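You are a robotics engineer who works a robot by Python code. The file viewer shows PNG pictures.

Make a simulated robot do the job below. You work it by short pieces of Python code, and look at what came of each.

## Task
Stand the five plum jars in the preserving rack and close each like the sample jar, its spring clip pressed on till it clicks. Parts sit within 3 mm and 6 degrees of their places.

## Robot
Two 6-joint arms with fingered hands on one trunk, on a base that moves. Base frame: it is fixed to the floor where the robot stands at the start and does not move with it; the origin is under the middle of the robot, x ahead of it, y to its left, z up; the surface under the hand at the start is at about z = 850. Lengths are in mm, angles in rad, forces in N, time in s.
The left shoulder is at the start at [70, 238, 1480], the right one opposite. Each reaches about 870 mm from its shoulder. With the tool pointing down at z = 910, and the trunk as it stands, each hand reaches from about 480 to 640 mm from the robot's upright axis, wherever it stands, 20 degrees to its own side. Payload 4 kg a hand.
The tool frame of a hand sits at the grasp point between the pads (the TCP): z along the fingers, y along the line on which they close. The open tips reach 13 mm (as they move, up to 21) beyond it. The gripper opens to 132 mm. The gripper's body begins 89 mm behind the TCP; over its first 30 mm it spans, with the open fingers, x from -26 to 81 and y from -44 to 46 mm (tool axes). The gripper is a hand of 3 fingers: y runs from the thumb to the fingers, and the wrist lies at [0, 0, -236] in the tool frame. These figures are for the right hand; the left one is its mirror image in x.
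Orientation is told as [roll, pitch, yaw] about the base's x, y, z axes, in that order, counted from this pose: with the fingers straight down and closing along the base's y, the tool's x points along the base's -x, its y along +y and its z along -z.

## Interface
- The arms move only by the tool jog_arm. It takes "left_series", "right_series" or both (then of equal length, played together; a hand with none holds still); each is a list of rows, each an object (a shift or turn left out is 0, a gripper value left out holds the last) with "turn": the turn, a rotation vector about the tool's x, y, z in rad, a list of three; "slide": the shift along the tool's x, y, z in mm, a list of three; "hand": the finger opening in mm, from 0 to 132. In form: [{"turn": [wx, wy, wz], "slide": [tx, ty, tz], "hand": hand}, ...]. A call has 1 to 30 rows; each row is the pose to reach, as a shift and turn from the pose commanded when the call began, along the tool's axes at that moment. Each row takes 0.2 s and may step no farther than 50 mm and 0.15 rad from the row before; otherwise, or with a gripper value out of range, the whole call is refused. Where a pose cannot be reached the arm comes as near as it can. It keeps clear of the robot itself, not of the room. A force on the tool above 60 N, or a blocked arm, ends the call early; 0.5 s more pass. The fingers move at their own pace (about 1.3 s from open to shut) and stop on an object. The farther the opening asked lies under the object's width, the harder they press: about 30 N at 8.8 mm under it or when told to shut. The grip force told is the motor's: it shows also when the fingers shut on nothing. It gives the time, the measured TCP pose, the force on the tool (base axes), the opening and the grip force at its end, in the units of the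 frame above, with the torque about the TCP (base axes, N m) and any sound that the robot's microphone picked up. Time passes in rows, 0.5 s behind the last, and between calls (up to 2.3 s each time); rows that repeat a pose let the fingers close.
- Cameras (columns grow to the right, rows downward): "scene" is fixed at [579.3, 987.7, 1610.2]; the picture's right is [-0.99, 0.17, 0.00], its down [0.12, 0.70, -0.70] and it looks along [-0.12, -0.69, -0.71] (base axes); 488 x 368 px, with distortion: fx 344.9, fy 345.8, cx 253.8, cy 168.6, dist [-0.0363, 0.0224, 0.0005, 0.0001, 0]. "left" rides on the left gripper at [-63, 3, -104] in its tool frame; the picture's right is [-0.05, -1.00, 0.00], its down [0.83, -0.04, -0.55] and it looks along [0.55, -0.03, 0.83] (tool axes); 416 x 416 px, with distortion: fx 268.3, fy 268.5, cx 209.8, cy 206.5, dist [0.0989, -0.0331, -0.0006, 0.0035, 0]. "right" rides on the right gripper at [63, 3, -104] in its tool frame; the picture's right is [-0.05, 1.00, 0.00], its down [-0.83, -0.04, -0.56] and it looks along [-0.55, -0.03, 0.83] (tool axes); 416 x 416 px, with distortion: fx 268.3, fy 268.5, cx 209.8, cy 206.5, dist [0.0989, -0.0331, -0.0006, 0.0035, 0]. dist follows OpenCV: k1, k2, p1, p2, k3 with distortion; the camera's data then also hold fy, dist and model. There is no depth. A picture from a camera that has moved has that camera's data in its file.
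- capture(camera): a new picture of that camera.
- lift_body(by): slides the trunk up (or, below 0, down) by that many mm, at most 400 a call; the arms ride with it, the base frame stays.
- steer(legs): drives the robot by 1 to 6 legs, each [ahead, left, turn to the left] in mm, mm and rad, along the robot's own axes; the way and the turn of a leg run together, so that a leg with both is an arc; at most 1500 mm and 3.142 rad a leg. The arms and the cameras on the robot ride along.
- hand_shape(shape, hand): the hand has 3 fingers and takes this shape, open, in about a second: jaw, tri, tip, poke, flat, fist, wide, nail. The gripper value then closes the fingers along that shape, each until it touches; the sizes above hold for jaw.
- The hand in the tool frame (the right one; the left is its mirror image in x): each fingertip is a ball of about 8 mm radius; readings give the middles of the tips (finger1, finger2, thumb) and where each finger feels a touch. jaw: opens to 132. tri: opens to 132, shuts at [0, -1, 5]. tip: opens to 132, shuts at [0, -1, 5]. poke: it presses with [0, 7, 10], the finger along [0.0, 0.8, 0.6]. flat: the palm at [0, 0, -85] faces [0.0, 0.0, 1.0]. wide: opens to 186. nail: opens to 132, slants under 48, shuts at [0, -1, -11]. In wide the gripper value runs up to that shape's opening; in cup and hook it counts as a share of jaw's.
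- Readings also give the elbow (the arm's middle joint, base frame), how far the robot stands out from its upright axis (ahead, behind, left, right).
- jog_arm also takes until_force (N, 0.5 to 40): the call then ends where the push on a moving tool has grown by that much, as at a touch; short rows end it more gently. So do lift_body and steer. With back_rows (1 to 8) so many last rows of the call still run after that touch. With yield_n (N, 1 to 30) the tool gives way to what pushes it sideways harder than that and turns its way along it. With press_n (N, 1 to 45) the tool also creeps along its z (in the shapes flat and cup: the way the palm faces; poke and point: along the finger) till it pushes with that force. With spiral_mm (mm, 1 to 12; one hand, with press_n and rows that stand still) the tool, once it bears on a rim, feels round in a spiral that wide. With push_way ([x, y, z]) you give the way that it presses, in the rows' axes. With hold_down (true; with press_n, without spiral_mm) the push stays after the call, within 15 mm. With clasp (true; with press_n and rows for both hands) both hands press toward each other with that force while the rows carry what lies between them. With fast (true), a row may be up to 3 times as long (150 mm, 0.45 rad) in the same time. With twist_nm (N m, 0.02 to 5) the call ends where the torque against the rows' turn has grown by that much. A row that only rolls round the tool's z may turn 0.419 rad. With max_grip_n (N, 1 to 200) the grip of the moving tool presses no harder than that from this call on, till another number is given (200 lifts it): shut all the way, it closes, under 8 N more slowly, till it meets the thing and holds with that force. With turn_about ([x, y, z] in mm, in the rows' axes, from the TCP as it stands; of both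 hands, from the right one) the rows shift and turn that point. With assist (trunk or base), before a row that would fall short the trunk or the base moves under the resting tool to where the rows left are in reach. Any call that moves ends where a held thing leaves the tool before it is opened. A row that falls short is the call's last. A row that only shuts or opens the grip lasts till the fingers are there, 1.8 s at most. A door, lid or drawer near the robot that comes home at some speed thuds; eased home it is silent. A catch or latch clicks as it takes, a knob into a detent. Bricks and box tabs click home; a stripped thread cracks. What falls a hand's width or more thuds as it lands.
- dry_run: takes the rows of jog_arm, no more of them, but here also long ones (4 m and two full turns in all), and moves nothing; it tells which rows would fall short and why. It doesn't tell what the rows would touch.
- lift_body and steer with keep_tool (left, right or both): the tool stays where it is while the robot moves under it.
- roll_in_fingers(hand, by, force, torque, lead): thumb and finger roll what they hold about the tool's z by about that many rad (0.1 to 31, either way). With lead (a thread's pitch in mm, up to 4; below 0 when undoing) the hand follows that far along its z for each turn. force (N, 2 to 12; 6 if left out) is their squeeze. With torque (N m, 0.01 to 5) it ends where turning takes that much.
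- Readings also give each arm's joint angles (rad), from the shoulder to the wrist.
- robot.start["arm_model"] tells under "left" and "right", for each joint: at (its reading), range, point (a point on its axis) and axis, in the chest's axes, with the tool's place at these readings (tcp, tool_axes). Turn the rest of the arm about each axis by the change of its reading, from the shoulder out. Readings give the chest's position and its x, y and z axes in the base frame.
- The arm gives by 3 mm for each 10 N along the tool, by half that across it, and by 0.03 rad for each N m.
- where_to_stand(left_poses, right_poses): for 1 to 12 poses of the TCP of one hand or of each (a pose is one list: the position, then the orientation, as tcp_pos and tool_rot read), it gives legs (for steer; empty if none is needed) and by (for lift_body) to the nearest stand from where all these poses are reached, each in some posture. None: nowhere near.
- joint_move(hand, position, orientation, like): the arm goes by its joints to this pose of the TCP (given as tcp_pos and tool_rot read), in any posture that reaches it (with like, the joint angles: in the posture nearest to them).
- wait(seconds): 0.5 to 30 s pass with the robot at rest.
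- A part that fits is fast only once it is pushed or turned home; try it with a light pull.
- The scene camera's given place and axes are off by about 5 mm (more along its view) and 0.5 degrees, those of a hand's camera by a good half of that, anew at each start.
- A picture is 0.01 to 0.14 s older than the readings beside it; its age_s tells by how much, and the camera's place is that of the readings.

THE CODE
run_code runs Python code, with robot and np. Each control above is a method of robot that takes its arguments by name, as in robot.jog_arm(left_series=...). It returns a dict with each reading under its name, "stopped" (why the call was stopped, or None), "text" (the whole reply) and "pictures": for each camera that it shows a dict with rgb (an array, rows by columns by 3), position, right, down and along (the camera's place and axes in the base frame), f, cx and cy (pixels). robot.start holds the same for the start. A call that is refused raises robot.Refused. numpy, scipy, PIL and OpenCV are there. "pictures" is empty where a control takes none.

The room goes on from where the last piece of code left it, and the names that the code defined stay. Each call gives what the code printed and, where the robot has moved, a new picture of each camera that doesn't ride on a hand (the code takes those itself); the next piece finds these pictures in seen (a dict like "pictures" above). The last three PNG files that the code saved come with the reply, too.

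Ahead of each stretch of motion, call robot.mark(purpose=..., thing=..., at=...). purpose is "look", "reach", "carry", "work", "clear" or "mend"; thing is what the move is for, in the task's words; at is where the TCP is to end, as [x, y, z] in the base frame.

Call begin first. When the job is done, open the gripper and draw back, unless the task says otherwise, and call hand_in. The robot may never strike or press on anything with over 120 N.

Request:
begin()

```text
The code runs in /workdir/runs/start0.
t: 0.0
left_tcp_pos: [347.6, 389.0, 1123.1]
left_tool_rot: [-0.002, 0.002, 0.002]
left_ft_force: [0.3, 0.8, -0.3]
left_wrist_torque: [-0.01, -0.01, -0.06]
left_gripper_width: 132.0
left_grip_force: 0.1
left_shape: jaw
left_fingertips: [[-11.6, 74.2, 5.1], [11.7, 74.3, 5.5], [-0.4, -75.3, 4.0]]
left_joint angles: [-0.328, 1.407, 0.0, 2.229, -1.901, 1.408, -0.913]
left_elbow: [81.8, 553.3, 1421.2]
right_tcp_pos: [615.7, -72.7, 1093.0]
right_tool_rot: [0.001, 0.001, 0.0]
right_ft_force: [-0.2, -0.1, -0.4]
right_wrist_torque: [0.0, 0.02, -0.01]
right_gripper_width: 131.9
right_grip_force: 0.1
right_shape: jaw
right_fingertips: [[12.1, 74.3, 5.1], [-12.4, 74.5, 5.3], [-0.5, -74.5, 4.2]]
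right_joint angles: [0.784, -0.321, 0.0, 1.005, -0.23, -1.808, -1.396]
right_elbow: [305.0, -136.7, 1283.7]
trunk travel left (down, up): [-926.0, 14.0]
robot x, y, heading: [-1.6, 0.7, 0.005]
stands out: [660.0, 235.0, 630.0, 305.0]
chest position: [3.6, 2.9, 1479.0]
chest axes: [[1.0, 0.0, -0.0024], [0.0, 1.0, -0.0015], [0.0024, 0.0015, 1.0]]
at 0 s; pictures: scene
```

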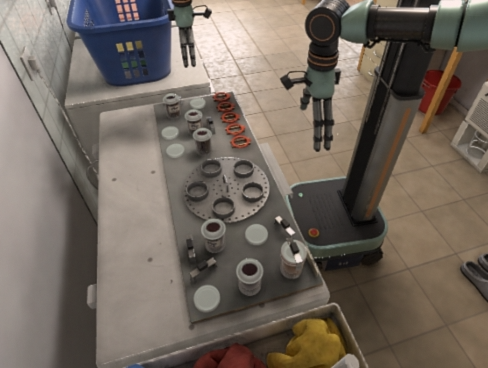

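```python
import numpy as np, cv2
from PIL import Image
print(robot.start.keys())
print(robot.start['text'] if 'text' in robot.start else '')
print(robot.start['arm_model'])
P={}
for c in ['scene','left','right']:
    r=robot.capture(camera=c)
    p=r['pictures'][c]; P[c]=p
    print(c,{k:v for k,v in p.items() if k!='rgb'})
def up(rgb,s,box=None):
    im=Image.fromarray(rgb)
    if box: im=im.crop(box)
    return im.resize((int(im.width*s),int(im.height*s)),Image.BICUBIC)
up(P['scene']['rgb'],5,(140,75,340,335)).save('s.png')
up(P['left']['rgb'],2.5).save('l.png')
up(P['right']['rgb'],2.5).save('r.png')
```

```text
dict_keys(['stopped', 'text', 't', 'left_tcp_pos', 'left_tool_rot', 'left_ft_force', 'left_wrist_torque', 'left_gripper_width', 'left_grip_force', 'left_shape', 'left_fingertips', 'left_joint angles', 'left_elbow', 'right_tcp_pos', 'right_tool_rot', 'right_ft_force', 'right_wrist_torque', 'right_gripper_width', 'right_grip_force', 'right_shape', 'right_fingertips', 'right_joint angles', 'right_elbow', 'trunk travel left (down, up)', 'robot x, y, heading', 'stands out', 'chest position', 'chest axes', 'pictures', 'arm_model'])
t: 0.0
left_tcp_pos: [347.6, 389.0, 1123.1]
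left_tool_rot: [-0.002, 0.002, 0.002]
left_ft_force: [0.3, 0.8, -0.3]
left_wrist_torque: [-0.01, -0.01, -0.06]
left_gripper_width: 132.0
left_grip_force: 0.1
left_shape: jaw
left_fingertips: [[-11.6, 74.2, 5.1], [11.7, 74.3, 5.5], [-0.4, -75.3, 4.0]]
left_joint angles: [-0.328, 1.407, 0.0, 2.229, -1.901, 1.408, -0.913]
left_elbow: [81.8, 553.3, 1421.2]
right_tcp_pos: [615.7, -72.7, 1093.0]
right_tool_rot: [0.001, 0.001, 0.0]
right_ft_force: [-0.2, -0.1, -0.4]
right_wrist_torque: [0.0, 0.02, -0.01]
right_gripper_width: 131.9
right_grip_force: 0.1
right_shape: jaw
right_fingertips: [[12.1, 74.3, 5.1], [-12.4, 74.5, 5.3], [-0.5, -74.5, 4.2]]
right_joint angles: [0.784, -0.321, 0.0, 1.005, -0.23, -1.808, -1.396]
right_elbow: [305.0, -136.7, 1283.7]
trunk travel left (down, up): [-926.0, 14.0]
robot x, y, heading: [-1.6, 0.7, 0.005]
stands out: [660.0, 235.0, 630.0, 305.0]
chest position: [3.6, 2.9, 1479.0]
chest axes: [[1.0, 0.0, -0.0024], [0.0, 1.0, -0.0015], [0.0024, 0.0015, 1.0]]
{'left': {'at': [-0.32865, 1.40726, 0.0, 2.22861, -1.90119, 1.40831, -0.91333], 'range': [[-1.15192, 2.96706], [-0.40143, 2.56563], [0.0, 0.0], [0.03491, 2.51327], [-2.86234, 2.86234], [-2.00713, 2.00713], [-3.00197, 3.00197]], 'point': [[66.4, 165.7, 0.8], [66.4, 235.5, 0.9], [61.4, 330.4, -13.8], [78.0, 551.9, -57.6], [173.0, 514.4, -83.3], [340.6, 385.0, -117.7], [340.8, 385.1, -172.7]], 'axis': [[0.0, -1.0, -0.0015], [0.9472, 0.0005, -0.3205], [0.0, 0.0, 0.0], [-0.3162, -0.1615, -0.9348], [-0.7815, 0.6029, 0.1602], [0.6113, 0.7914, 0.0036], [-0.0034, -0.0019, 1.0]], 'slides': [False, False, False, False, False, False, False], 'tcp': [341.4, 385.5, -354.0], 'tool_axes': [[-1.0, 0.0002, -0.0034], [0.0002, 1.0, 0.0019], [0.0034, 0.0019, -1.0]]}, 'right': {'at': [0.78435, -0.32079, 0.0, 1.00461,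 -0.23126, -1.80746, -1.39557], 'range': [[-1.15192, 2.96706], [-0.40143, 2.56563], [0.0, 0.0], [0.03491, 2.51327], [-2.86234, 2.86234], [-2.00713, 2.00713], [-3.00197, 3.00197]], 'point': [[66.4, -170.0, 0.4], [66.4, -239.8, 0.3], [131.0, -209.4, -64.1], [302.9, -138.5, -193.2], [405.1, -113.4, -197.4], [610.2, -77.2, -146.2], [610.4, -77.1, -201.2]], 'axis': [[0.0, -1.0, -0.0015], [-0.7061, 0.001, -0.7081], [0.0, 0.0, 0.0], [0.2233, -0.9487, -0.224], [0.9564, 0.1688, 0.2385], [0.1742, -0.9847, -0.0015], [0.0037, 0.0022, -1.0]], 'slides': [False, False, False, False, False, False, False], 'tcp': [611.1, -76.7, -382.6], 'tool_axes': [[-1.0, 0.0002, -0.0037], [0.0002, 1.0, 0.0022], [0.0037, 0.0022, -1.0]]}}
scene {'position': array([ 579.3,  987.7, 1610.2]), 'right': array([-0.9857,  0.1683,  0.    ]), 'down': array([ 0.1194,  0.6997, -0.7044]), 'along': array([-0.1185, -0.6944, -0.7098]), 'f': 344.9, 'cx': 253.8, 'cy': 168.6, 'fy': 345.8, 'dist': array([-0.0363,  0.0224,  0.0005,  0.0001,  0.    ]), 'model': 'radial', 'age_s': 0.047}
left {'position': array([ 409.8,  392.5, 1226. ]), 'right': array([ 5.150e-02, -9.987e-01, -3.000e-04]), 'down': array([-0.83 , -0.043,  0.556]), 'along': array([-0.5553, -0.0283, -0.8312]), 'f': 268.3, 'cx': 209.8, 'cy': 206.5, 'fy': 268.5, 'dist': array([ 0.0989, -0.0331, -0.0006,  0.0035,  0.    ]), 'model': 'radial', 'age_s': 0.037}
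right {'position': array([ 555.4,  -69.1, 1197.9]), 'right': array([5.180e-02, 9.986e-01, 2.000e-04]), 'down': array([ 0.8306, -0.0433,  0.5551]), 'along': array([ 0.5545, -0.0286, -0.8318]), 'f': 268.3, 'cx': 209.8, 'cy': 206.5, 'fy': 268.5, 'dist': array([ 0.0989, -0.0331, -0.0006,  0.0035,  0.    ]), 'model': 'radial', 'age_s': 0.052}
at 0 s; pictures: s.png, l.png, r.png
```

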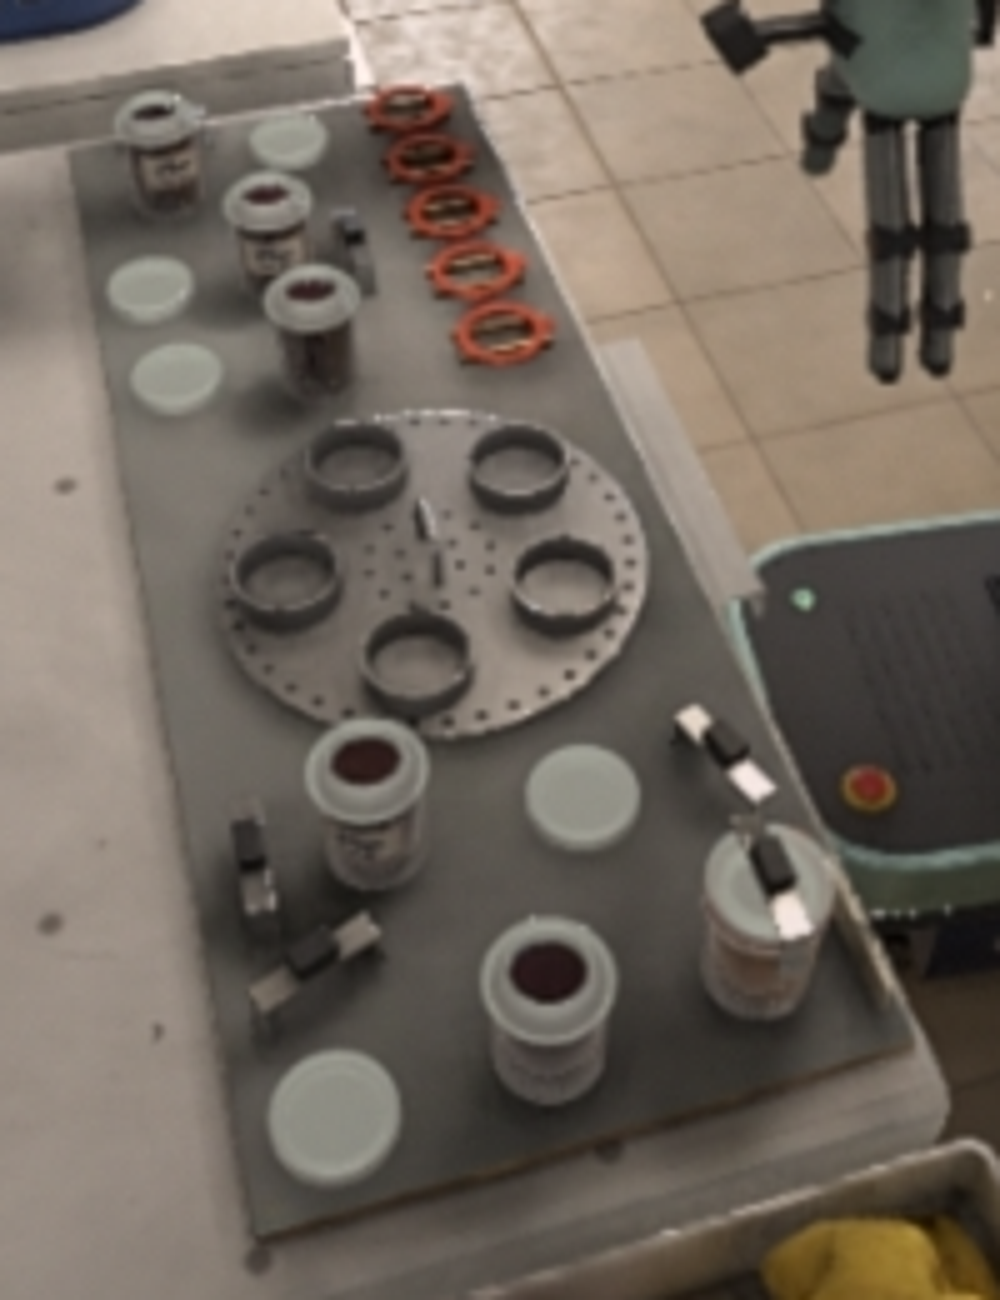

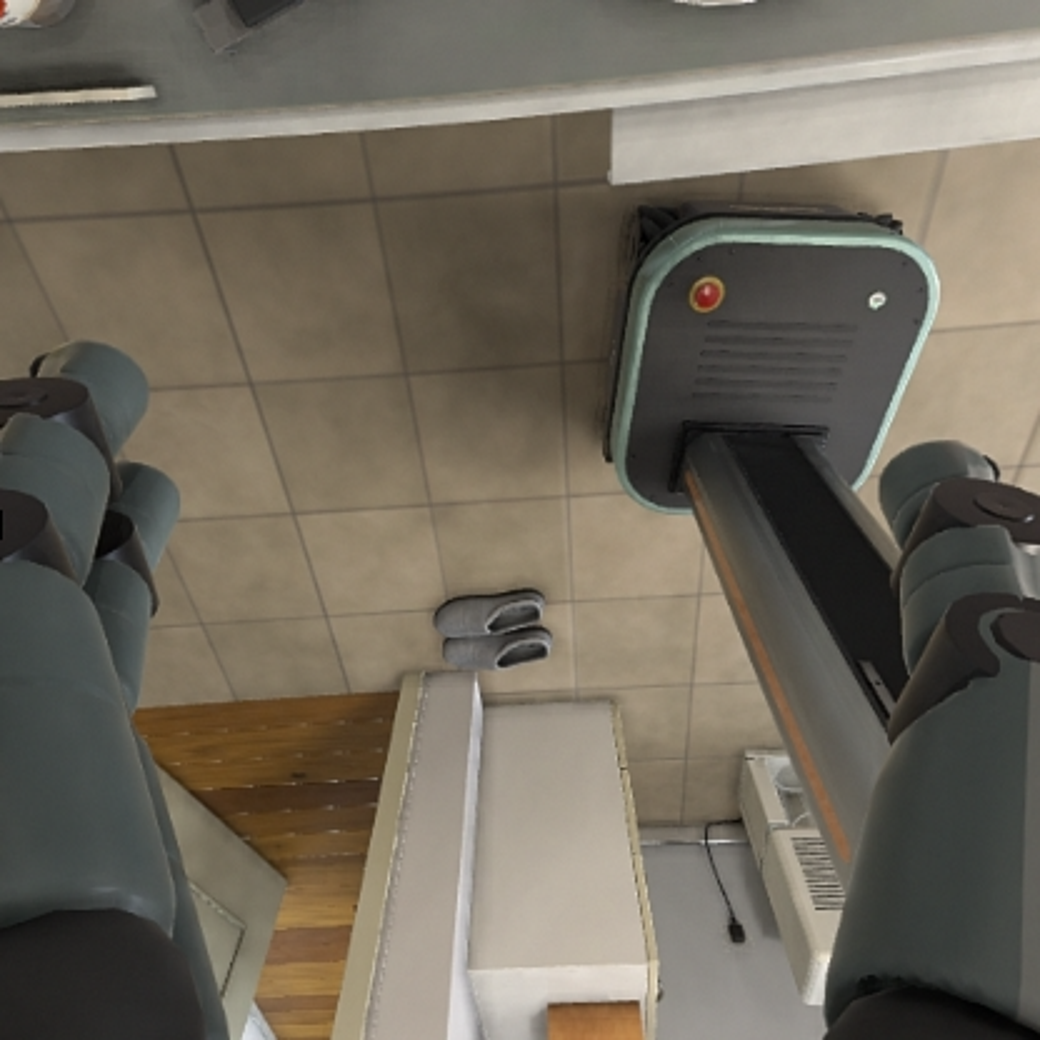

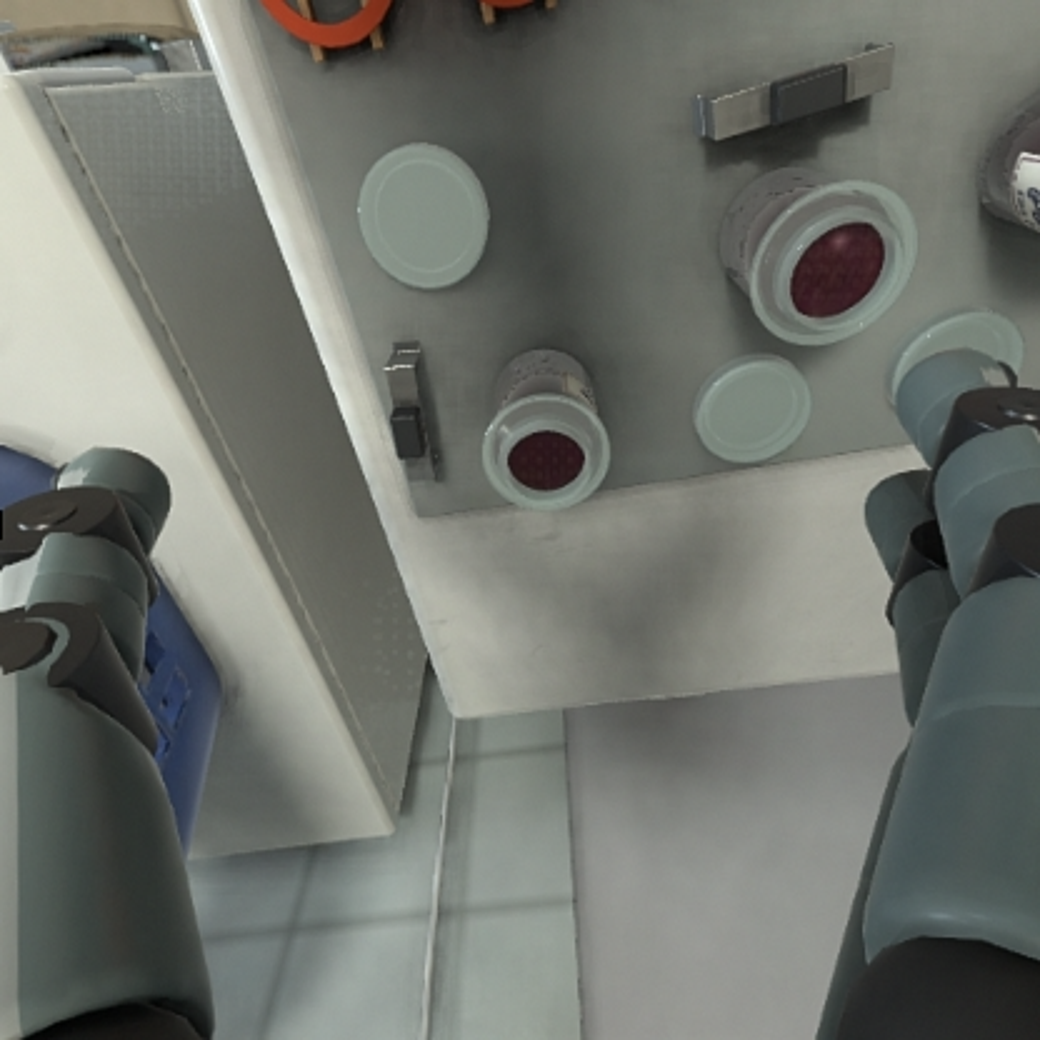

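```python
def KD(p):
    K=np.array([[p['f'],0,p['cx']],[0,p.get('fy',p['f']),p['cy']],[0,0,1.]]); return K,np.array(p.get('dist',np.zeros(5)),float)
def Rc(p):
    R=np.array([p['right'],p['down'],p['along']],float).T
    u,s,v=np.linalg.svd(R); return u@v
def ray(p,uv):
    K,D=KD(p); uv=np.array(uv,float).reshape(-1,1,2)
    n=cv2.undistortPointsIter(uv,K,D,None,None,(3,50,1e-9)).reshape(-1,2)
    d=np.c_[n,np.ones(len(n))]@Rc(p).T
    return d/np.linalg.norm(d,axis=1,keepdims=True)
def onz(p,uv,z):
    d=ray(p,uv); o=np.array(p['position'],float)
    t=(z-o[2])/d[:,2]
    return (o+d*t[:,None]).squeeze()
def proj(p,X):
    K,D=KD(p); X=np.array(X,float).reshape(-1,3)
    Xc=(X-p['position'])@Rc(p)
    uv,_=cv2.projectPoints(Xc.reshape(-1,1,3),np.zeros(3),np.zeros(3),K,D)
    return uv.reshape(-1,2).squeeze()
def tri(obs):
    A=np.zeros((3,3));b=np.zeros(3)
    for p,uv in obs:
        d=ray(p,uv)[0];M=np.eye(3)-np.outer(d,d);A+=M;b+=M@p['position']
    X=np.linalg.solve(A,b)
    return X,[np.round(proj(p,X)-uv,1) for p,uv in obs]
def ortho(p,z,x0,x1,y0,y1,s=2,grid=50):
    # top view: up=+x, left=+y
    xs=np.arange(x1,x0,-1/s); ys=np.arange(y1,y0,-1/s)
    Y,X=np.meshgrid(ys,xs)
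    pts=np.c_[X.ravel(),Y.ravel(),np.full(X.size,z)]
    Xc=(pts-p['position'])@Rc(p); K,D=KD(p)
    a=Xc[:,0]/Xc[:,2]; b=Xc[:,1]/Xc[:,2]; r2=a*a+b*b
    k=1+D[0]*r2+D[1]*r2*r2+D[4]*r2**3
    u=K[0,0]*(a*k+2*D[2]*a*b+D[3]*(r2+2*a*a))+K[0,2]; v=K[1,1]*(b*k+D[2]*(r2+2*b*b)+2*D[3]*a*b)+K[1,2]
    bad=(Xc[:,2]<=0)|(r2>1.6); u[bad]=-10
    im=cv2.remap(p['rgb'],u.reshape(X.shape).astype('f4'),v.reshape(X.shape).astype('f4'),cv2.INTER_CUBIC)
    if grid:
        for x in np.arange(np.ceil(x0/grid)*grid,x1,grid):
            r=int(round((x1-x)*s)); cv2.line(im,(0,r),(12,r),(255,255,0),1); cv2.putText(im,str(int(x)),(14,r+4),0,0.4,(255,255,0),1)
            for y in np.arange(np.ceil(y0/grid)*grid,y1,grid):
                c=int(round((y1-y)*s)); cv2.circle(im,(c,r),1,(0,255,255),-1)
        for y in np.arange(np.ceil(y0/grid)*grid,y1,grid):
            c=int(round((y1-y)*s)); cv2.line(im,(c,0),(c,12),(255,255,0),1); cv2.putText(im,str(int(y)),(c-12,24),0,0.4,(255,255,0),1)
    return im
S0=P['scene'];R0=P['right'];L0=P['left']
Image.fromarray(ortho(S0,850,380,850,-300,750,1.5)).save('o.png')
Image.fromarray(ortho(R0,850,450,850,-300,250,2)).save('o2.png')
sp=lambda u,v:((u+.5)/5-.5+140,(v+.5)/5-.5+75)
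rp=lambda u,v:((u+.5)/2.5-.5,(v+.5)/2.5-.5)
for n,a,b in [('lidA',(288,141),(424,214)),('lidB',(150,287),(752,408)),('jar1top',(153,117),(546,451)),('jar2top',(268,200),(834,262)),('corner',(68,152),(418,516))]:
    print(n,tri([(S0,sp(*a)),(R0,rp(*b))]))
up(S0['rgb'],12,(265,205,320,290)).save('s.png')
```

```text
lidA (array([ 608.23816103, -117.32326778,  867.47975091]), [array([-0.5, -0.1]), array([-0. , -2.1])])
lidB (array([709.73612913,  41.72701867, 869.48363158]), [array([-0.6, -0.2]), array([ 0.3, -1.6])])
jar1top (array([696.42498656, -66.94623923, 932.22829847]), [array([-0.3, -0.1]), array([ 0.2, -1. ])])
jar2top (array([622.98058982,  42.16758221, 930.80677396]), [array([-0.8, -0.1]), array([ 0.7, -3. ])])
corner (array([ 773.36545429, -144.3990777 ,  860.33950379]), [array([-0.6, -0.4]), array([ 0.4, -1.7])])
at 0 s; pictures: o.png, o2.png, s.png
```

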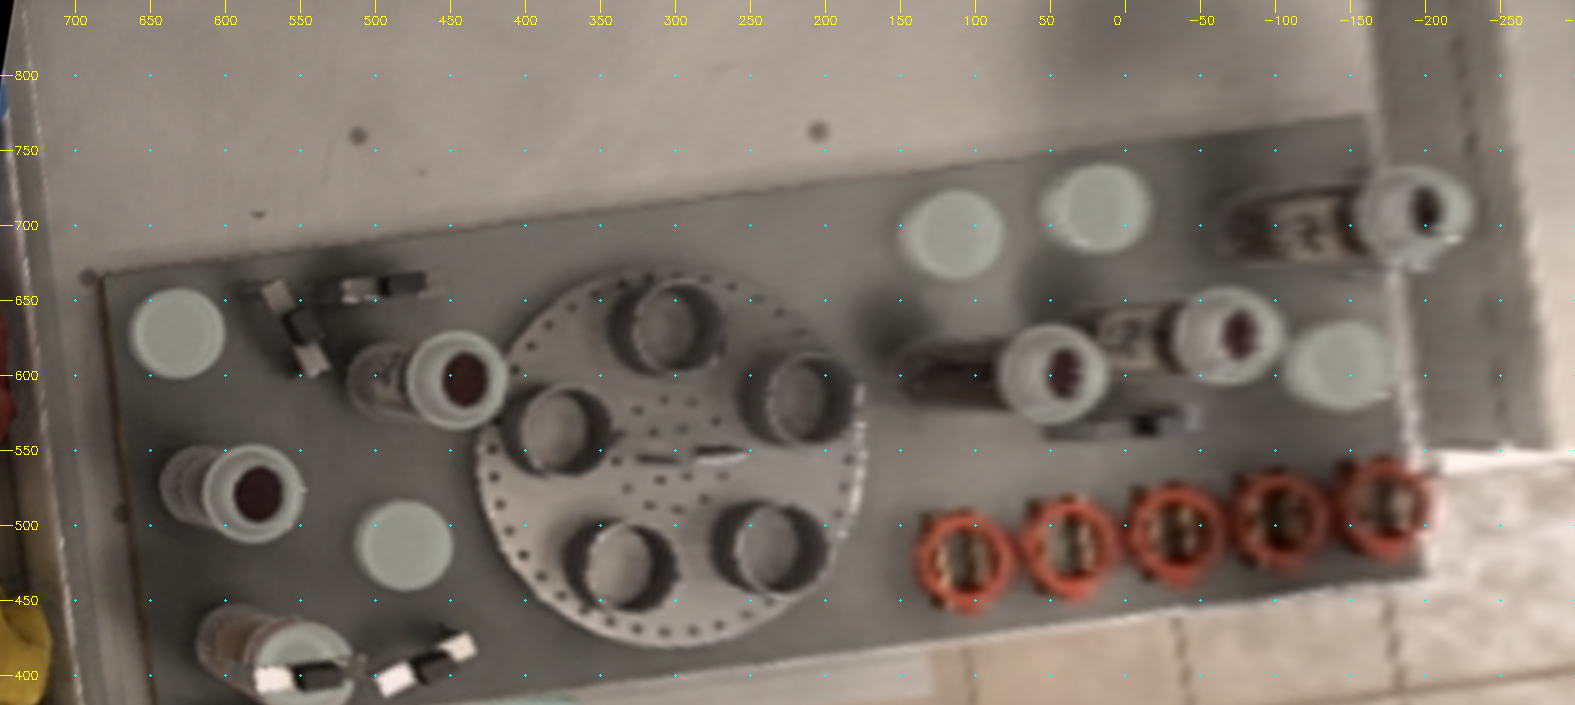

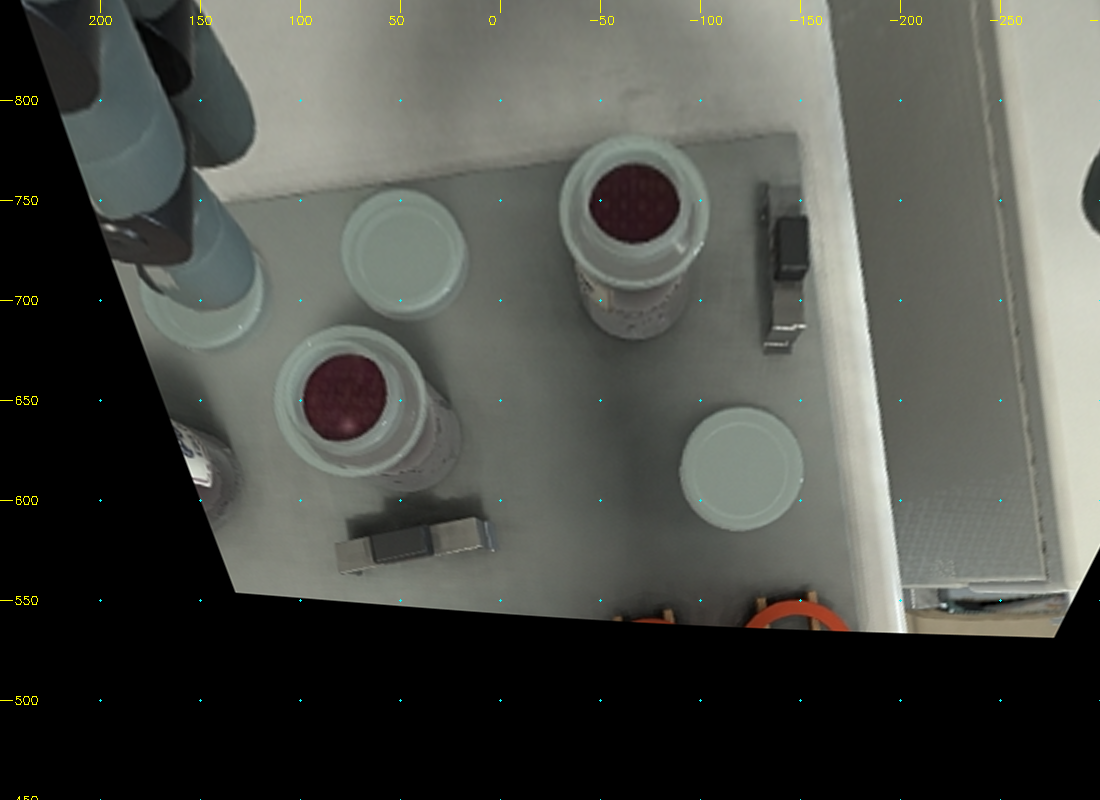

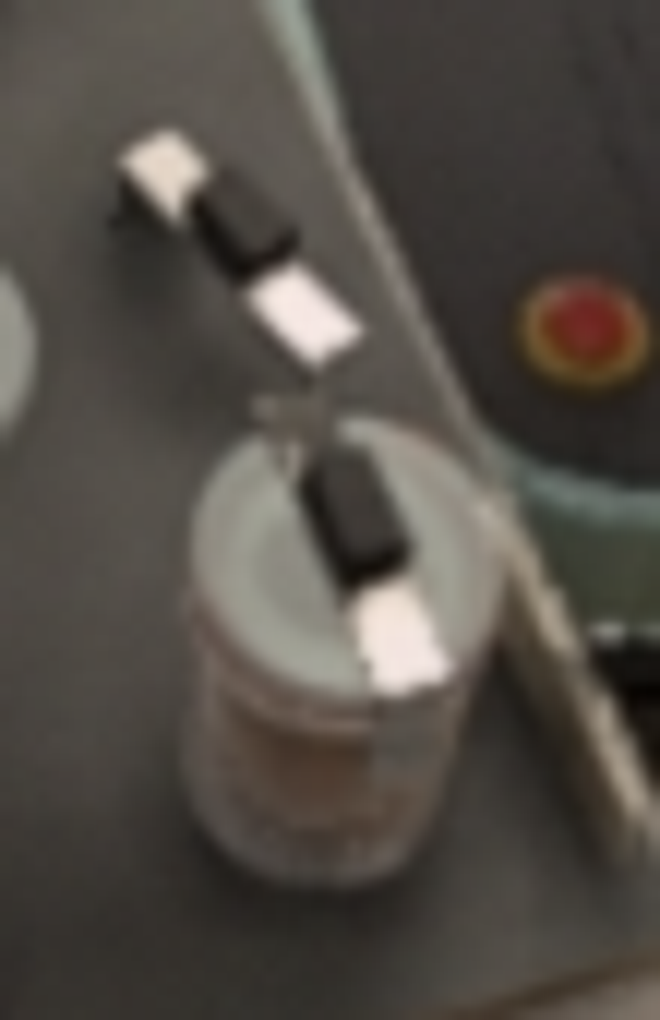

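```python
from scipy.spatial.transform import Rotation as Rot
from scipy.optimize import least_squares
print(tri([(S0,sp(757,597)),(L0,rp(611,183))]))
print('estop',tri([(S0,sp(868,788)),(L0,rp(707,293))]))
print('led',tri([(S0,sp(804,599)),(L0,rp(877,299))]))
for z in [0,100,200,300]:
    print(z,onz(L0,[rp(611,183),rp(1039,140),rp(700,222),rp(880,228),rp(640,208),rp(900,215)],z).round())
print(onz(L0,[rp(0,152),rp(610,108),rp(1039,55)],850).round())
up(S0['rgb'],4,(250,120,420,340)).save('s.png')
up(L0['rgb'],5,(200,0,416,130)).save('l.png')
AM=robot.start['arm_model']
def fk(h,q,links=False):
    m=AM[h]; R=np.eye(3); t=np.zeros(3); pts=[]
    for i in range(7):
        a=np.array(m['axis'][i],float); p=np.array(m['point'][i],float)
        pts.append(R@p+t)
        if np.linalg.norm(a)<.5: continue
        Ri=Rot.from_rotvec(a/np.linalg.norm(a)*(q[i]-m['at'][i])).as_matrix()
        t=R@(p-Ri@p)+t; R=R@Ri
    X=R@np.array(m['tcp'])+t; A=R@np.array(m['tool_axes']).T
    return (X,A,pts) if links else (X,A)
R_0=np.diag([-1.,1,-1])
def Rt(rpy): return Rot.from_euler('xyz',rpy).as_matrix()@R_0
def rpy_of(R): return Rot.from_matrix(R@R_0.T).as_euler('xyz')
for h in ['left','right']:
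    X,A,pts=fk(h,robot.start[h+'_joint angles'],True); print(X+robot.start['chest position'],np.round(pts))
    print(np.linalg.norm(pts[3]-pts[1]),np.linalg.norm(pts[5]-pts[3]))
```

```text
(array([356.94656572, 344.90532843, 826.70071684]), [array([ 0., -0.]), array([ 0., -0.])])
estop (array([152.57308121, 127.29829571, 263.48785757]), [array([-0.2,  0. ]), array([-0.1,  0.3])])
led (array([ 152.89672374, -102.1274595 ,  268.78686139]), [array([-0.2,  0. ]), array([-0.1,  0.3])])
0 [[ 248.  246.    0.]
 [ 322. -395.    0.]
 [ 196.   91.    0.]
 [ 195. -205.    0.]
 [ 213.  194.    0.]
 [ 215. -229.    0.]]
100 [[ 261.  258.  100.]
 [ 329. -331.  100.]
 [ 214.  116.  100.]
 [ 213. -156.  100.]
 [ 229.  210.  100.]
 [ 231. -178.  100.]]
200 [[ 274.  270.  200.]
 [ 337. -266.  200.]
 [ 231.  140.  200.]
 [ 230. -107.  200.]
 [ 245.  226.  200.]
 [ 247. -128.  200.]]
300 [[ 287.  282.  300.]
 [ 344. -202.  300.]
 [ 248.  165.  300.]
 [ 248.  -58.  300.]
 [ 261.  242.  300.]
 [ 263.  -77.  300.]]
[[354. 641. 850.]
 [390. 352. 850.]
 [415. 167. 850.]]
[ 345.20715889  388.122804   1125.17905983] [[  66.  166.    1.]
 [  66.  235.    1.]
 [  61.  330.  -14.]
 [  78.  552.  -58.]
 [ 173.  514.  -83.]
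 [ 341.  385. -118.]
 [ 341.  385. -173.]]
321.97169130220135 316.901213861896
[ 614.44101275  -73.40959583 1096.35324809] [[  66. -170.    0.]
 [  66. -240.    0.]
 [ 131. -209.  -64.]
 [ 303. -138. -193.]
 [ 405. -113. -197.]
 [ 610.  -77. -146.]
 [ 610.  -77. -201.]]
321.92575230944163 316.85955726328376
at 0 s; pictures: s.png, l.png
```

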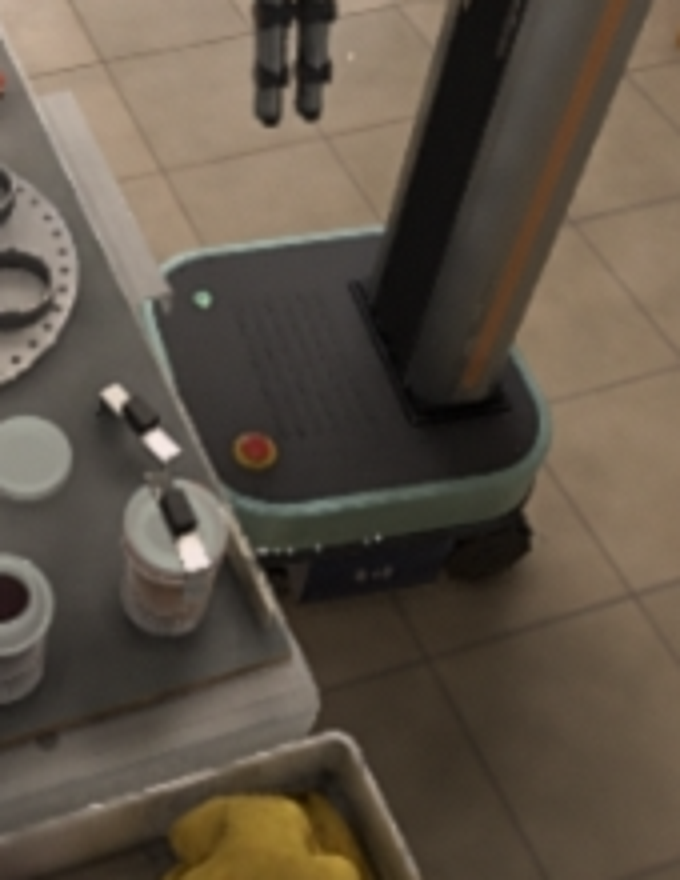

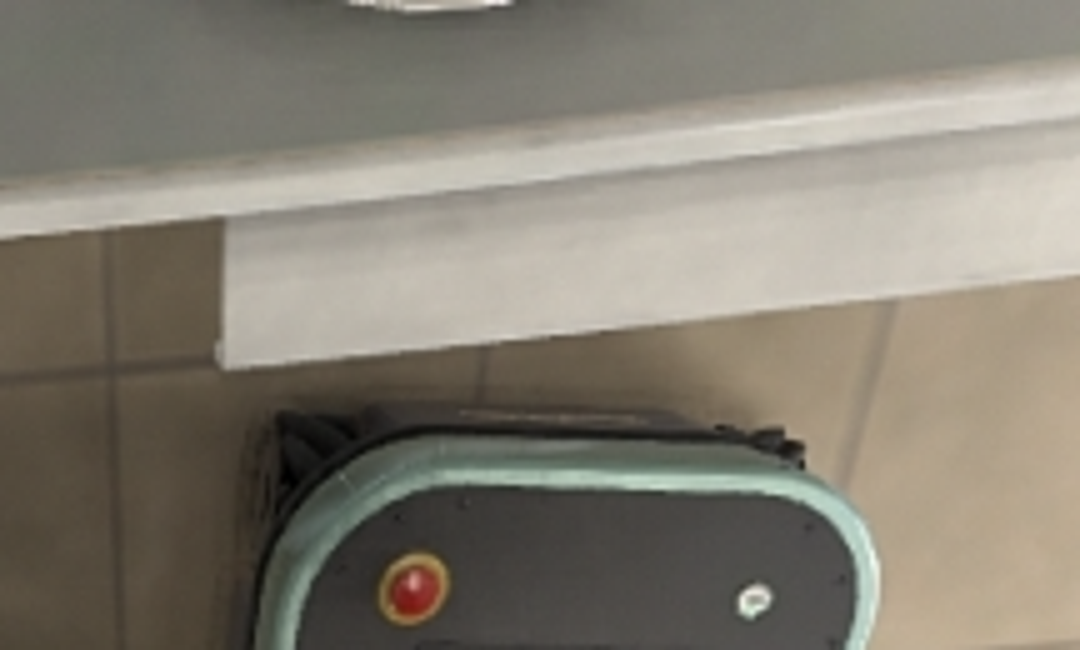

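```python
IDX=[0,1,3,4,5,6]
def rodr(a,t):
    K=np.array([[0,-a[2],a[1]],[a[2],0,-a[0]],[-a[1],a[0],0]]); return np.eye(3)+np.sin(t)*K+(1-np.cos(t))*K@K
MM={h:dict(a=[np.array(a)/max(np.linalg.norm(a),1e-9) for a in AM[h]['axis']],p=np.array(AM[h]['point']),at=np.array(AM[h]['at']),tcp=np.array(AM[h]['tcp']),A=np.array(AM[h]['tool_axes']).T,rng=np.array(AM[h]['range'])) for h in AM}
def fkj(h,q):
    m=MM[h];R=np.eye(3);t=np.zeros(3);ps=[];ax=[]
    for i in IDX:
        ps.append(R@m['p'][i]+t);ax.append(R@m['a'][i])
        Ri=rodr(m['a'][i],q[i]-m['at'][i]); t=R@(m['p'][i]-Ri@m['p'][i])+t;R=R@Ri
    X=R@m['tcp']+t; ps=np.array(ps);ax=np.array(ax)
    J=np.r_[np.cross(ax,X-ps).T,ax.T*200]
    return X,R@m['A'],J,ps
def ik(h,X,R,q0,n=60):
    q=np.array(q0,float);rng=MM[h]['rng']
    for k in range(n):
        x,A,J,ps=fkj(h,q)
        e=np.r_[X-x,200*Rot.from_matrix(R@A.T).as_rotvec()]
        if np.linalg.norm(e)<.3: break
        dq=np.linalg.solve(J.T@J+25*np.eye(6),J.T@e); dq*=min(1,.3/np.abs(dq).max())
        q[IDX]+=dq; q=np.clip(q,rng[:,0],rng[:,1])
    return q,np.linalg.norm(e),ps
Q0={h:robot.start[h+'_joint angles'] for h in AM}
for h in ['right','left']:
  sg=1 if h=='left' else -1
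  for zc in [1480,1380,1280]:
    print(h,'chest z',zc)
    for x in [600,550,500,450,400,350,300]:
        row=''
        q=Q0[h]
        for y in [450,400,300,200,100,50,0,-50,-100,-150]:
            yaw=0 if h=='right' else np.pi*.9
            q_,e,ps=ik(h,np.array([x,sg*y,900-zc]),Rt([0,0,yaw]),q)
            if e<1: q=q_
            row+=('%5.2f/%5.2f '%(q_[1],q_[5]) if e<1 else '     --     ')
        print(x,row)
```

```text
right chest z 1480
600      --          --      0.10/-1.16 -0.06/-1.19      --          --          --          --          --          --     
550  0.35/-1.25  0.28/-1.34  0.11/-1.42 -0.07/-1.42 -0.25/-1.36 -0.33/-1.29 -0.39/-1.11      --          --          --     
500  0.41/-1.39  0.33/-1.44  0.13/-1.51 -0.09/-1.52 -0.29/-1.46 -0.38/-1.42      --          --          --          --     
450  0.48/-1.43  0.38/-1.49  0.15/-1.56 -0.10/-1.57 -0.34/-1.50      --          --          --          --          --     
400  0.55/-1.43  0.45/-1.48  0.18/-1.58 -0.12/-1.59 -0.40/-1.51      --          --          --          --          --     
350  0.64/-1.37  0.52/-1.45  0.21/-1.57 -0.14/-1.58      --          --          --          --          --          --     
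300  0.74/-1.27  0.60/-1.37  0.25/-1.53 -0.16/-1.55      --          --          --          --          --          --     
right chest z 1380
600  0.36/-1.48  0.29/-1.56  0.12/-1.63 -0.08/-1.64 -0.26/-1.58 -0.33/-1.51 -0.40/-1.39      --          --          --     
550  0.43/-1.63  0.35/-1.68  0.14/-1.75 -0.09/-1.76 -0.31/-1.70 -0.40/-1.65      --          --          --          --     
500  0.51/-1.69  0.41/-1.74  0.17/-1.82 -0.11/-1.83 -0.37/-1.76      --          --          --          --          --     
450  0.62/-1.68  0.50/-1.75  0.20/-1.86 -0.13/-1.88      --          --          --          --          --          --     
400  0.75/-1.61  0.61/-1.71  0.25/-1.88 -0.16/-1.90      --          --          --          --          --          --     
350  0.94/-1.46  0.76/-1.60  0.31/-1.86 -0.20/-1.89      --          --          --          --          --          --     
300  1.26/-1.14  0.98/-1.40  0.39/-1.80 -0.25/-1.85      --          --          --          --          --          --     
right chest z 1280
600  0.41/-1.79  0.33/-1.85  0.13/-1.92 -0.09/-1.93 -0.29/-1.87 -0.38/-1.82      --          --          --          --     
550  0.50/-1.89  0.40/-1.95      --          --     -0.36/-1.97      --          --          --          --          --     
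500  0.61/-1.93  0.49/-2.00      --          --          --          --          --          --          --          --     
450  0.77/-1.88  0.62/-1.98      --          --          --          --          --          --          --          --     
400  1.01/-1.71  0.82/-1.87      --          --          --          --          --          --          --          --     
350      --      1.17/-1.56      --          --          --          --          --          --          --          --     
300      --          --          --          --          --          --          --          --          --          --     
left chest z 1480
600      --          --          --          --          --          --          --          --          --          --     
550  0.36/ 1.23      --          --          --          --          --          --          --          --          --     
500  0.42/ 1.38  0.34/ 1.44      --          --          --          --          --          --          --          --     
450  0.48/ 1.43  0.39/ 1.48      --          --          --          --          --          --          --          --     
400  0.56/ 1.42  0.45/ 1.48      --          --          --          --          --          --          --          --     
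350  0.65/ 1.36  0.53/ 1.44      --          --          --          --          --          --          --          --     
300  0.75/ 1.27  0.61/ 1.36      --          --          --          --          --          --          --          --     
left chest z 1380
600      --          --          --          --          --          --          --          --          --          --     
550  0.44/ 1.62  0.35/ 1.68      --          --          --          --          --          --          --          --     
500  0.52/ 1.68  0.42/ 1.73      --          --          --          --          --          --          --          --     
450  0.62/ 1.67  0.51/ 1.74      --          --          --          --          --          --          --          --     
400  0.76/ 1.60  0.62/ 1.70  0.26/ 1.87      --          --          --          --          --          --          --     
350  0.95/ 1.45  0.77/ 1.59  0.33/ 1.85      --          --          --          --          --          --          --     
300  1.27/ 1.12  1.00/ 1.39  0.41/ 1.79      --          --          --          --          --          --          --     
left chest z 1280
600  0.42/ 1.78      --          --          --          --          --          --          --          --          --     
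550  0.50/ 1.89  0.41/ 1.94      --          --          --          --          --          --          --          --     
500  0.62/ 1.92  0.50/ 1.99      --          --          --          --          --          --          --          --     
450  0.77/ 1.87  0.63/ 1.97      --          --          --          --          --          --          --          --     
400  1.02/ 1.69  0.83/ 1.86      --          --          --          --          --          --          --          --     
350      --      1.20/ 1.53      --          --          --          --          --          --          --          --     
300      --          --      0.66/ 1.99      --          --          --          --          --          --          --
at 0 s; pictures: none, as the robot has not moved
```

```python
TH=0.128; U=np.array([np.cos(TH),np.sin(TH)]); V=np.array([-np.sin(TH),np.cos(TH)])
items=dict(J1=(696,-67),J2=(623,42),J3=(595,132),J4=(597,495),J5=(527,620),LA=(608,-117),LB=(710,42),LC=(692,135),LD=(488,490),LE=(628,638),
 R1=(480,125),R5=(512,-150),C1=(705,-140),C2=(567,40),C3=(660,510),C4=(635,570),C5=(410,485),H1=(632,312),H2=(585,225),H3=(487,245),H4=(472,343),H5=(563,385))
def wrist_ik(h,W,q0):
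    # position IK of the wrist, returns q and margins
    q=np.array(q0,float);m=MM[h]
    for k in range(40):
        _,_,J,ps=fkj(h,q); w=ps[4]
        R=np.eye(3);ax=[]
        Jw=np.cross(J[3:,:3].T/200,w-ps[:3]).T
        e=W-w
        if np.linalg.norm(e)<.5:break
        dq=np.linalg.solve(Jw.T@Jw+100*np.eye(3),Jw.T@e);dq*=min(1,.4/np.abs(dq).max())
        q[[0,1,3]]+=dq; q[3]=max(q[3],0.03)
    fa=J[3:,3]/200
    if fa@(ps[4]-ps[2])<0: fa=-fa
    q6=np.arccos(-fa[2])
    return q,np.linalg.norm(e),q6,np.linalg.svd(Jw)[1][-1],ps[2]
def evalstand(bu,bv,th,zc,h='right',its=items,zs=(865,1000),verbose=False):
    b=bu*U+bv*V; hd=th+TH; c,s=np.cos(hd),np.sin(hd); worst=9
    for n,(x,y) in its.items():
        d=np.array([x,y])-b; l=np.array([c*d[0]+s*d[1],-s*d[0]+c*d[1]])
        out=''
        for z in zs:
            q,e,q6,sv,el=wrist_ik(h,np.array([l[0],l[1],z+236-zc]),[0.3,0.3,0,1.3,0,0,0])
            mg=min(q[0]+1.15,q[1]+.4,q[3]-.25,2.51-q[3],2.0-q6,q6-.2,sv/200) if e<1 else -1
            worst=min(worst,mg); out+=' z%d q=%s q6=%.2f sv=%.0f elz=%.0f m=%.2f'%(z,q[[0,1,3]].round(2),q6,sv,el[2]+zc,mg)
        if verbose: print(n,l.round(),out)
    return worst
for thd in [35,45,55,65,75,90]:
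    th=np.radians(thd); bu=432-30-(235*np.cos(th)+210*np.sin(th))
    best=[]
    for sv_ in [100,150,200,250]:
        bv=sv_-(70*np.sin(th)-238*np.cos(th))
        for zc in [1400,1440,1480]:
            best.append((round(evalstand(bu,bv,th,zc),2),round(bu),round(bv),zc))
    print(thd,sorted(best)[::-1][:3])
```

```text
35 [(-1, 89, 405, 1480), (-1, 89, 355, 1480), (-1, 89, 355, 1400)]
45 [(-1, 87, 369, 1480), (-1, 87, 269, 1480), (-1, 87, 269, 1440)]
55 [(-1, 95, 329, 1400), (-1, 95, 229, 1480), (-1, 95, 229, 1400)]
65 [(-1, 112, 187, 1440), (np.float64(-1.3), 112, 137, 1440), (np.float64(-1.47), 112, 137, 1480)]
75 [(np.float64(-1.05), 138, 94, 1440), (np.float64(-1.06), 138, 94, 1480), (np.float64(-1.14), 138, 144, 1400)]
90 [(np.float64(-1.45), 192, 30, 1480), (np.float64(-1.7), 192, 180, 1440), (np.float64(-1.88), 192, 30, 1440)]
at 0 s; pictures: none, as the robot has not moved
```

```python
th=np.radians(45);evalstand(87,300,th,1420,verbose=True)
rightset={k:v for k,v in items.items() if v[1]<400}
leftset={k:v for k,v in items.items() if v[1]>400 or k[0]=='H'}
for nm,its in [('A',rightset),('C',leftset)]:
  for thd in [0,10,20,30,40,50]:
    th=np.radians(thd); bu=432-35-(235*np.cos(th)+210*np.sin(th))
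    best=[]
    for sv_ in ([-50,0,50,100,150] if nm=='A' else [250,300,350,400,450]):
        bv=sv_-(70*np.sin(th)-238*np.cos(th))
        for zc in [1400,1440,1480]:
            best.append((float(round(evalstand(bu,bv,th,zc,its=its),2)),round(bu),round(bv),zc))
    print(nm,thd,sorted(best)[::-1][:3])
```

```text
J1 [  99. -742.]  z865 q=[-2.08  1.92  0.92] q6=0.65 sv=58 elz=1341 m=-0.93 z1000 q=[-1.54  1.79  1.67] q6=0.41 sv=39 elz=1371 m=-1.00
J2 [ 140. -618.]  z865 q=[-1.29  1.54  1.54] q6=0.55 sv=73 elz=1337 m=-1.00 z1000 q=[-1.15  1.72  2.1 ] q6=0.91 sv=38 elz=1348 m=-1.00
J3 [ 194. -541.]  z865 q=[-1.24  1.63  1.73] q6=0.47 sv=12 elz=1385 m=-1.00 z1000 q=[-0.95  1.69  2.18] q6=1.12 sv=39 elz=1334 m=-1.00
J4 [ 483. -321.]  z865 q=[0.23 0.2  1.37] q6=1.60 sv=156 elz=1121 m=0.40 z1000 q=[0.29 0.27 1.71] q6=1.99 sv=188 elz=1133 m=0.01
J5 [ 539. -189.]  z865 q=[ 0.42 -0.1   1.11] q6=1.53 sv=126 elz=1142 m=0.30 z1000 q=[ 0.46 -0.13  1.48] q6=1.94 sv=170 elz=1149 m=0.06
LA [   5. -703.]  z865 q=[-2.11  1.8   1.15] q6=0.58 sv=49 elz=1357 m=-0.96 z1000 q=[-1.58  1.73  2.04] q6=0.59 sv=39 elz=1372 m=-1.00
LB [ 193. -687.]  z865 q=[-1.65  1.9   1.17] q6=0.39 sv=66 elz=1382 m=-0.50 z1000 q=[-1.21  1.81  1.69] q6=0.73 sv=35 elz=1363 m=-1.00
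LC [ 256. -616.]  z865 q=[-0.59  1.17  1.38] q6=0.92 sv=85 elz=1298 m=0.43 z1000 q=[-0.95  1.79  1.79] q6=0.99 sv=37 elz=1355 m=-1.00
LD [ 412. -237.]  z865 q=[-0.   -0.01  1.67] q6=1.67 sv=190 elz=1100 m=0.33 z1000 q=[ 0.09 -0.01  2.01] q6=2.10 sv=214 elz=1104 m=-0.10
LE [ 615. -258.]  z865 q=[0.84 0.03 0.41] q6=1.25 sv=32 elz=1229 m=0.16 z1000 q=[0.72 0.04 1.06] q6=1.78 sv=120 elz=1199 m=0.22
R1 [ 119. -454.]  z865 q=[-1.43  1.61  2.02] q6=0.56 sv=29 elz=1376 m=-1.00 z1000 q=[-1.3   1.52  2.44] q6=0.83 sv=31 elz=1404 m=-1.00
R5 [ -80. -648.]  z865 q=[-2.36  1.86  1.33] q6=0.74 sv=63 elz=1334 m=-1.21 z1000 q=[-1.8   1.68  2.19] q6=0.63 sv=39 elz=1389 m=-1.00
C1 [  46. -794.]  z865 q=[-0.25  1.06  0.19] q6=1.03 sv=0 elz=1260 m=-1.00 z1000 q=[-1.77  1.71  1.33] q6=0.27 sv=45 elz=1378 m=-1.00
C2 [ 104. -575.]  z865 q=[-1.55  1.7   1.71] q6=0.41 sv=56 elz=1362 m=-1.00 z1000 q=[-1.21  1.69  2.26] q6=0.97 sv=35 elz=1347 m=-1.00
C3 [ 533. -361.]  z865 q=[0.43 0.25 1.06] q6=1.51 sv=120 elz=1150 m=0.49 z1000 q=[0.45 0.32 1.45] q6=1.90 sv=163 elz=1160 m=0.10
C4 [ 566. -305.]  z865 q=[0.54 0.12 0.92] q6=1.47 sv=102 elz=1163 m=0.51 z1000 q=[0.55 0.16 1.34] q6=1.89 sv=154 elz=1166 m=0.11
C5 [ 361. -179.]  z865 q=[-0.17 -0.22  1.82] q6=1.64 sv=197 elz=1107 m=0.18 z1000 q=[-0.09 -0.37  2.16] q6=2.03 sv=151 elz=1120 m=-0.03
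H1 [ 360. -460.]  z865 q=[-0.18  0.7   1.6 ] q6=1.41 sv=152 elz=1174 m=0.59 z1000 q=[-0.31  1.2   1.93] q6=1.41 sv=66 elz=1301 m=0.33
H2 [ 262. -476.]  z865 q=[-0.62  1.01  1.8 ] q6=1.09 sv=106 elz=1265 m=0.53 z1000 q=[-0.77  1.66  2.16] q6=1.27 sv=44 elz=1321 m=-1.00
H3 [ 218. -386.]  z865 q=[-0.72  0.81  2.05] q6=1.21 sv=117 elz=1234 m=0.43 z1000 q=[-0.83  1.41  2.42] q6=0.87 sv=22 elz=1437 m=-1.00
H4 [ 286. -315.]  z865 q=[-0.42  0.35  2.  ] q6=1.56 sv=181 elz=1133 m=0.44 z1000 q=[-0.38  0.7   2.36] q6=1.82 sv=84 elz=1181 m=0.15
H5 [ 375. -361.]  z865 q=[-0.13  0.41  1.72] q6=1.58 sv=180 elz=1125 m=0.42 z1000 q=[-0.08  0.65  2.06] q6=1.87 sv=136 elz=1164 m=0.13
A 0 [(-0.7, 162, 238, 1480), (-0.97, 162, 238, 1440), (-1.0, 162, 388, 1480)]
A 10 [(-1.0, 129, 372, 1480), (-1.0, 129, 372, 1440), (-1.0, 129, 372, 1400)]
A 20 [(-1.0, 104, 350, 1480), (-1.0, 104, 350, 1440), (-1.0, 104, 350, 1400)]
A 30 [(-1.0, 88, 321, 1480), (-1.0, 88, 321, 1440), (-1.0, 88, 321, 1400)]
A 40 [(-1.0, 82, 287, 1480), (-1.0, 82, 287, 1440), (-1.0, 82, 237, 1480)]
A 50 [(-1.0, 85, 249, 1480), (-1.0, 85, 249, 1440), (-1.0, 85, 199, 1400)]
C 0 [(0.06, 162, 688, 1480), (-0.03, 162, 688, 1440), (-0.09, 162, 638, 1480)]
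C 10 [(-0.01, 129, 572, 1480), (-0.21, 129, 522, 1440), (-0.7, 129, 472, 1400)]
C 20 [(-1.0, 104, 650, 1480), (-1.0, 104, 650, 1440), (-1.0, 104, 650, 1400)]
C 30 [(-1.0, 88, 621, 1480), (-1.0, 88, 621, 1440), (-1.0, 88, 621, 1400)]
C 40 [(-1.0, 82, 587, 1480), (-1.0, 82, 587, 1440), (-1.0, 82, 587, 1400)]
C 50 [(-1.0, 85, 549, 1440), (-1.0, 85, 549, 1400), (-1.0, 85, 499, 1480)]
at 0 s; pictures: none, as the robot has not moved
```

```python
def margin_fast(l,z,zc):
    # right-arm wrist in robot frame; approximate closed form
    dx=l[0]-70; dy=-(l[1]+238); dz=zc-(z+236)
    d=np.sqrt(dx*dx+dy*dy+dz*dz); L1,L2=322,317
    c=(d*d-L1*L1-L2*L2)/(2*L1*L2)
    if c>=1: return -1
    q4=np.arccos(c); a=L1+L2*c; b=L2*np.sin(q4)
    if abs(dy)>=a: return -1
    q2=np.arcsin(dy/a); r=a*np.cos(q2)
    q1=np.arctan2(dx,dz)-np.arctan2(b,r)
    ez=L1*np.cos(q2)*np.cos(q1)
    q6=np.arccos(np.clip((dz-ez)/L2,-1,1))
    return min(q2+.4,q4-.3,2.0-q6,r/250-.2,q1+1.0),q1,q2,q4,q6
print(margin_fast([483,-321],865,1420),margin_fast([360,-460],1000,1420),margin_fast([361,-179],1000,1420))
def mf(l,z,zc):
    m=margin_fast(l,z,zc); return m if np.isscalar(m) else m[0]
def ev2(bu,bv,th,its,zcs,mirror=False,verbose=False):
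    b=bu*U+bv*V; hd=th+TH; c,s=np.cos(hd),np.sin(hd); w=[]
    for n,(x,y) in its.items():
        d=np.array([x,y])-b; l=np.array([c*d[0]+s*d[1],-s*d[0]+c*d[1]])
        if mirror: l[1]*=-1
        zs=(915,1010) if n[0]=='H' else ((915,990) if n[0]=='J' else (865,960))
        ms=[min(mf(l,z,zc) for z in zs) for zc in zcs]
        w.append(max(ms))
        if verbose: print(n,l.round(),np.round(ms,2))
    return min(w)
for nm,its,mir in [('A',rightset,False),('B',leftset,True)]:
  for zcs in [[1380],[1420],[1460],[1490],[1330,1370,1410,1450,1490]]:
    best=[]
    for thd in range(-30,35,5):
        th=np.radians(thd); bu=432-30-(235*np.cos(th)+210*abs(np.sin(th)))
        for bv in range(0,460,15):
            best.append((float(round(ev2(bu,bv,th,its,zcs,mir),2)),thd,round(bu),bv))
    print(nm,zcs,sorted(best)[::-1][:3])
```

```text
(np.float64(0.48652361128218025), np.float64(0.31277982405441995), np.float64(0.19041686057993124), np.float64(1.1943630207755085), np.float64(1.5134763887178198)) (np.float64(0.3762770341861594), np.float64(-0.1325168798678309), np.float64(0.995152121740661), np.float64(1.752710881914365), np.float64(1.538462601083778)) (np.float64(0.031366395262582), np.float64(0.00434334626650279), np.float64(-0.3083122687739255), np.float64(1.984964562813437), np.float64(1.968633604737418))
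A [1380] [(-0.35, 25, 100, 15), (-0.45, 20, 109, 60), (-0.45, 20, 109, 45)]
A [1420] [(-0.23, 30, 93, 15), (-0.31, 25, 100, 45), (-0.32, 25, 100, 30)]
A [1460] [(-0.18, 30, 93, 60), (-0.18, 30, 93, 45), (-0.24, 25, 100, 105)]
A [1490] [(-0.09, 30, 93, 120), (-0.1, 20, 109, 240), (-0.11, 30, 93, 105)]
A [1330, 1370, 1410, 1450, 1490] [(0.14, 15, 121, 360), (0.1, 15, 121, 375), (0.08, 15, 121, 345)]
B [1380] [(-0.16, 0, 167, 0), (-0.18, 0, 167, 15), (-0.18, -5, 150, 45)]
B [1420] [(-0.01, -10, 134, 60), (-0.03, -15, 121, 105), (-0.04, -5, 150, 45)]
B [1460] [(0.11, -20, 109, 135), (0.1, -15, 121, 105), (0.1, -20, 109, 120)]
B [1490] [(0.19, -30, 93, 210), (0.18, -25, 100, 165), (0.15, -25, 100, 180)]
B [1330, 1370, 1410, 1450, 1490] [(0.2, -5, 150, 15), (0.2, -10, 134, 45), (0.2, -15, 121, 75)]
at 0 s; pictures: none, as the robot has not moved
```

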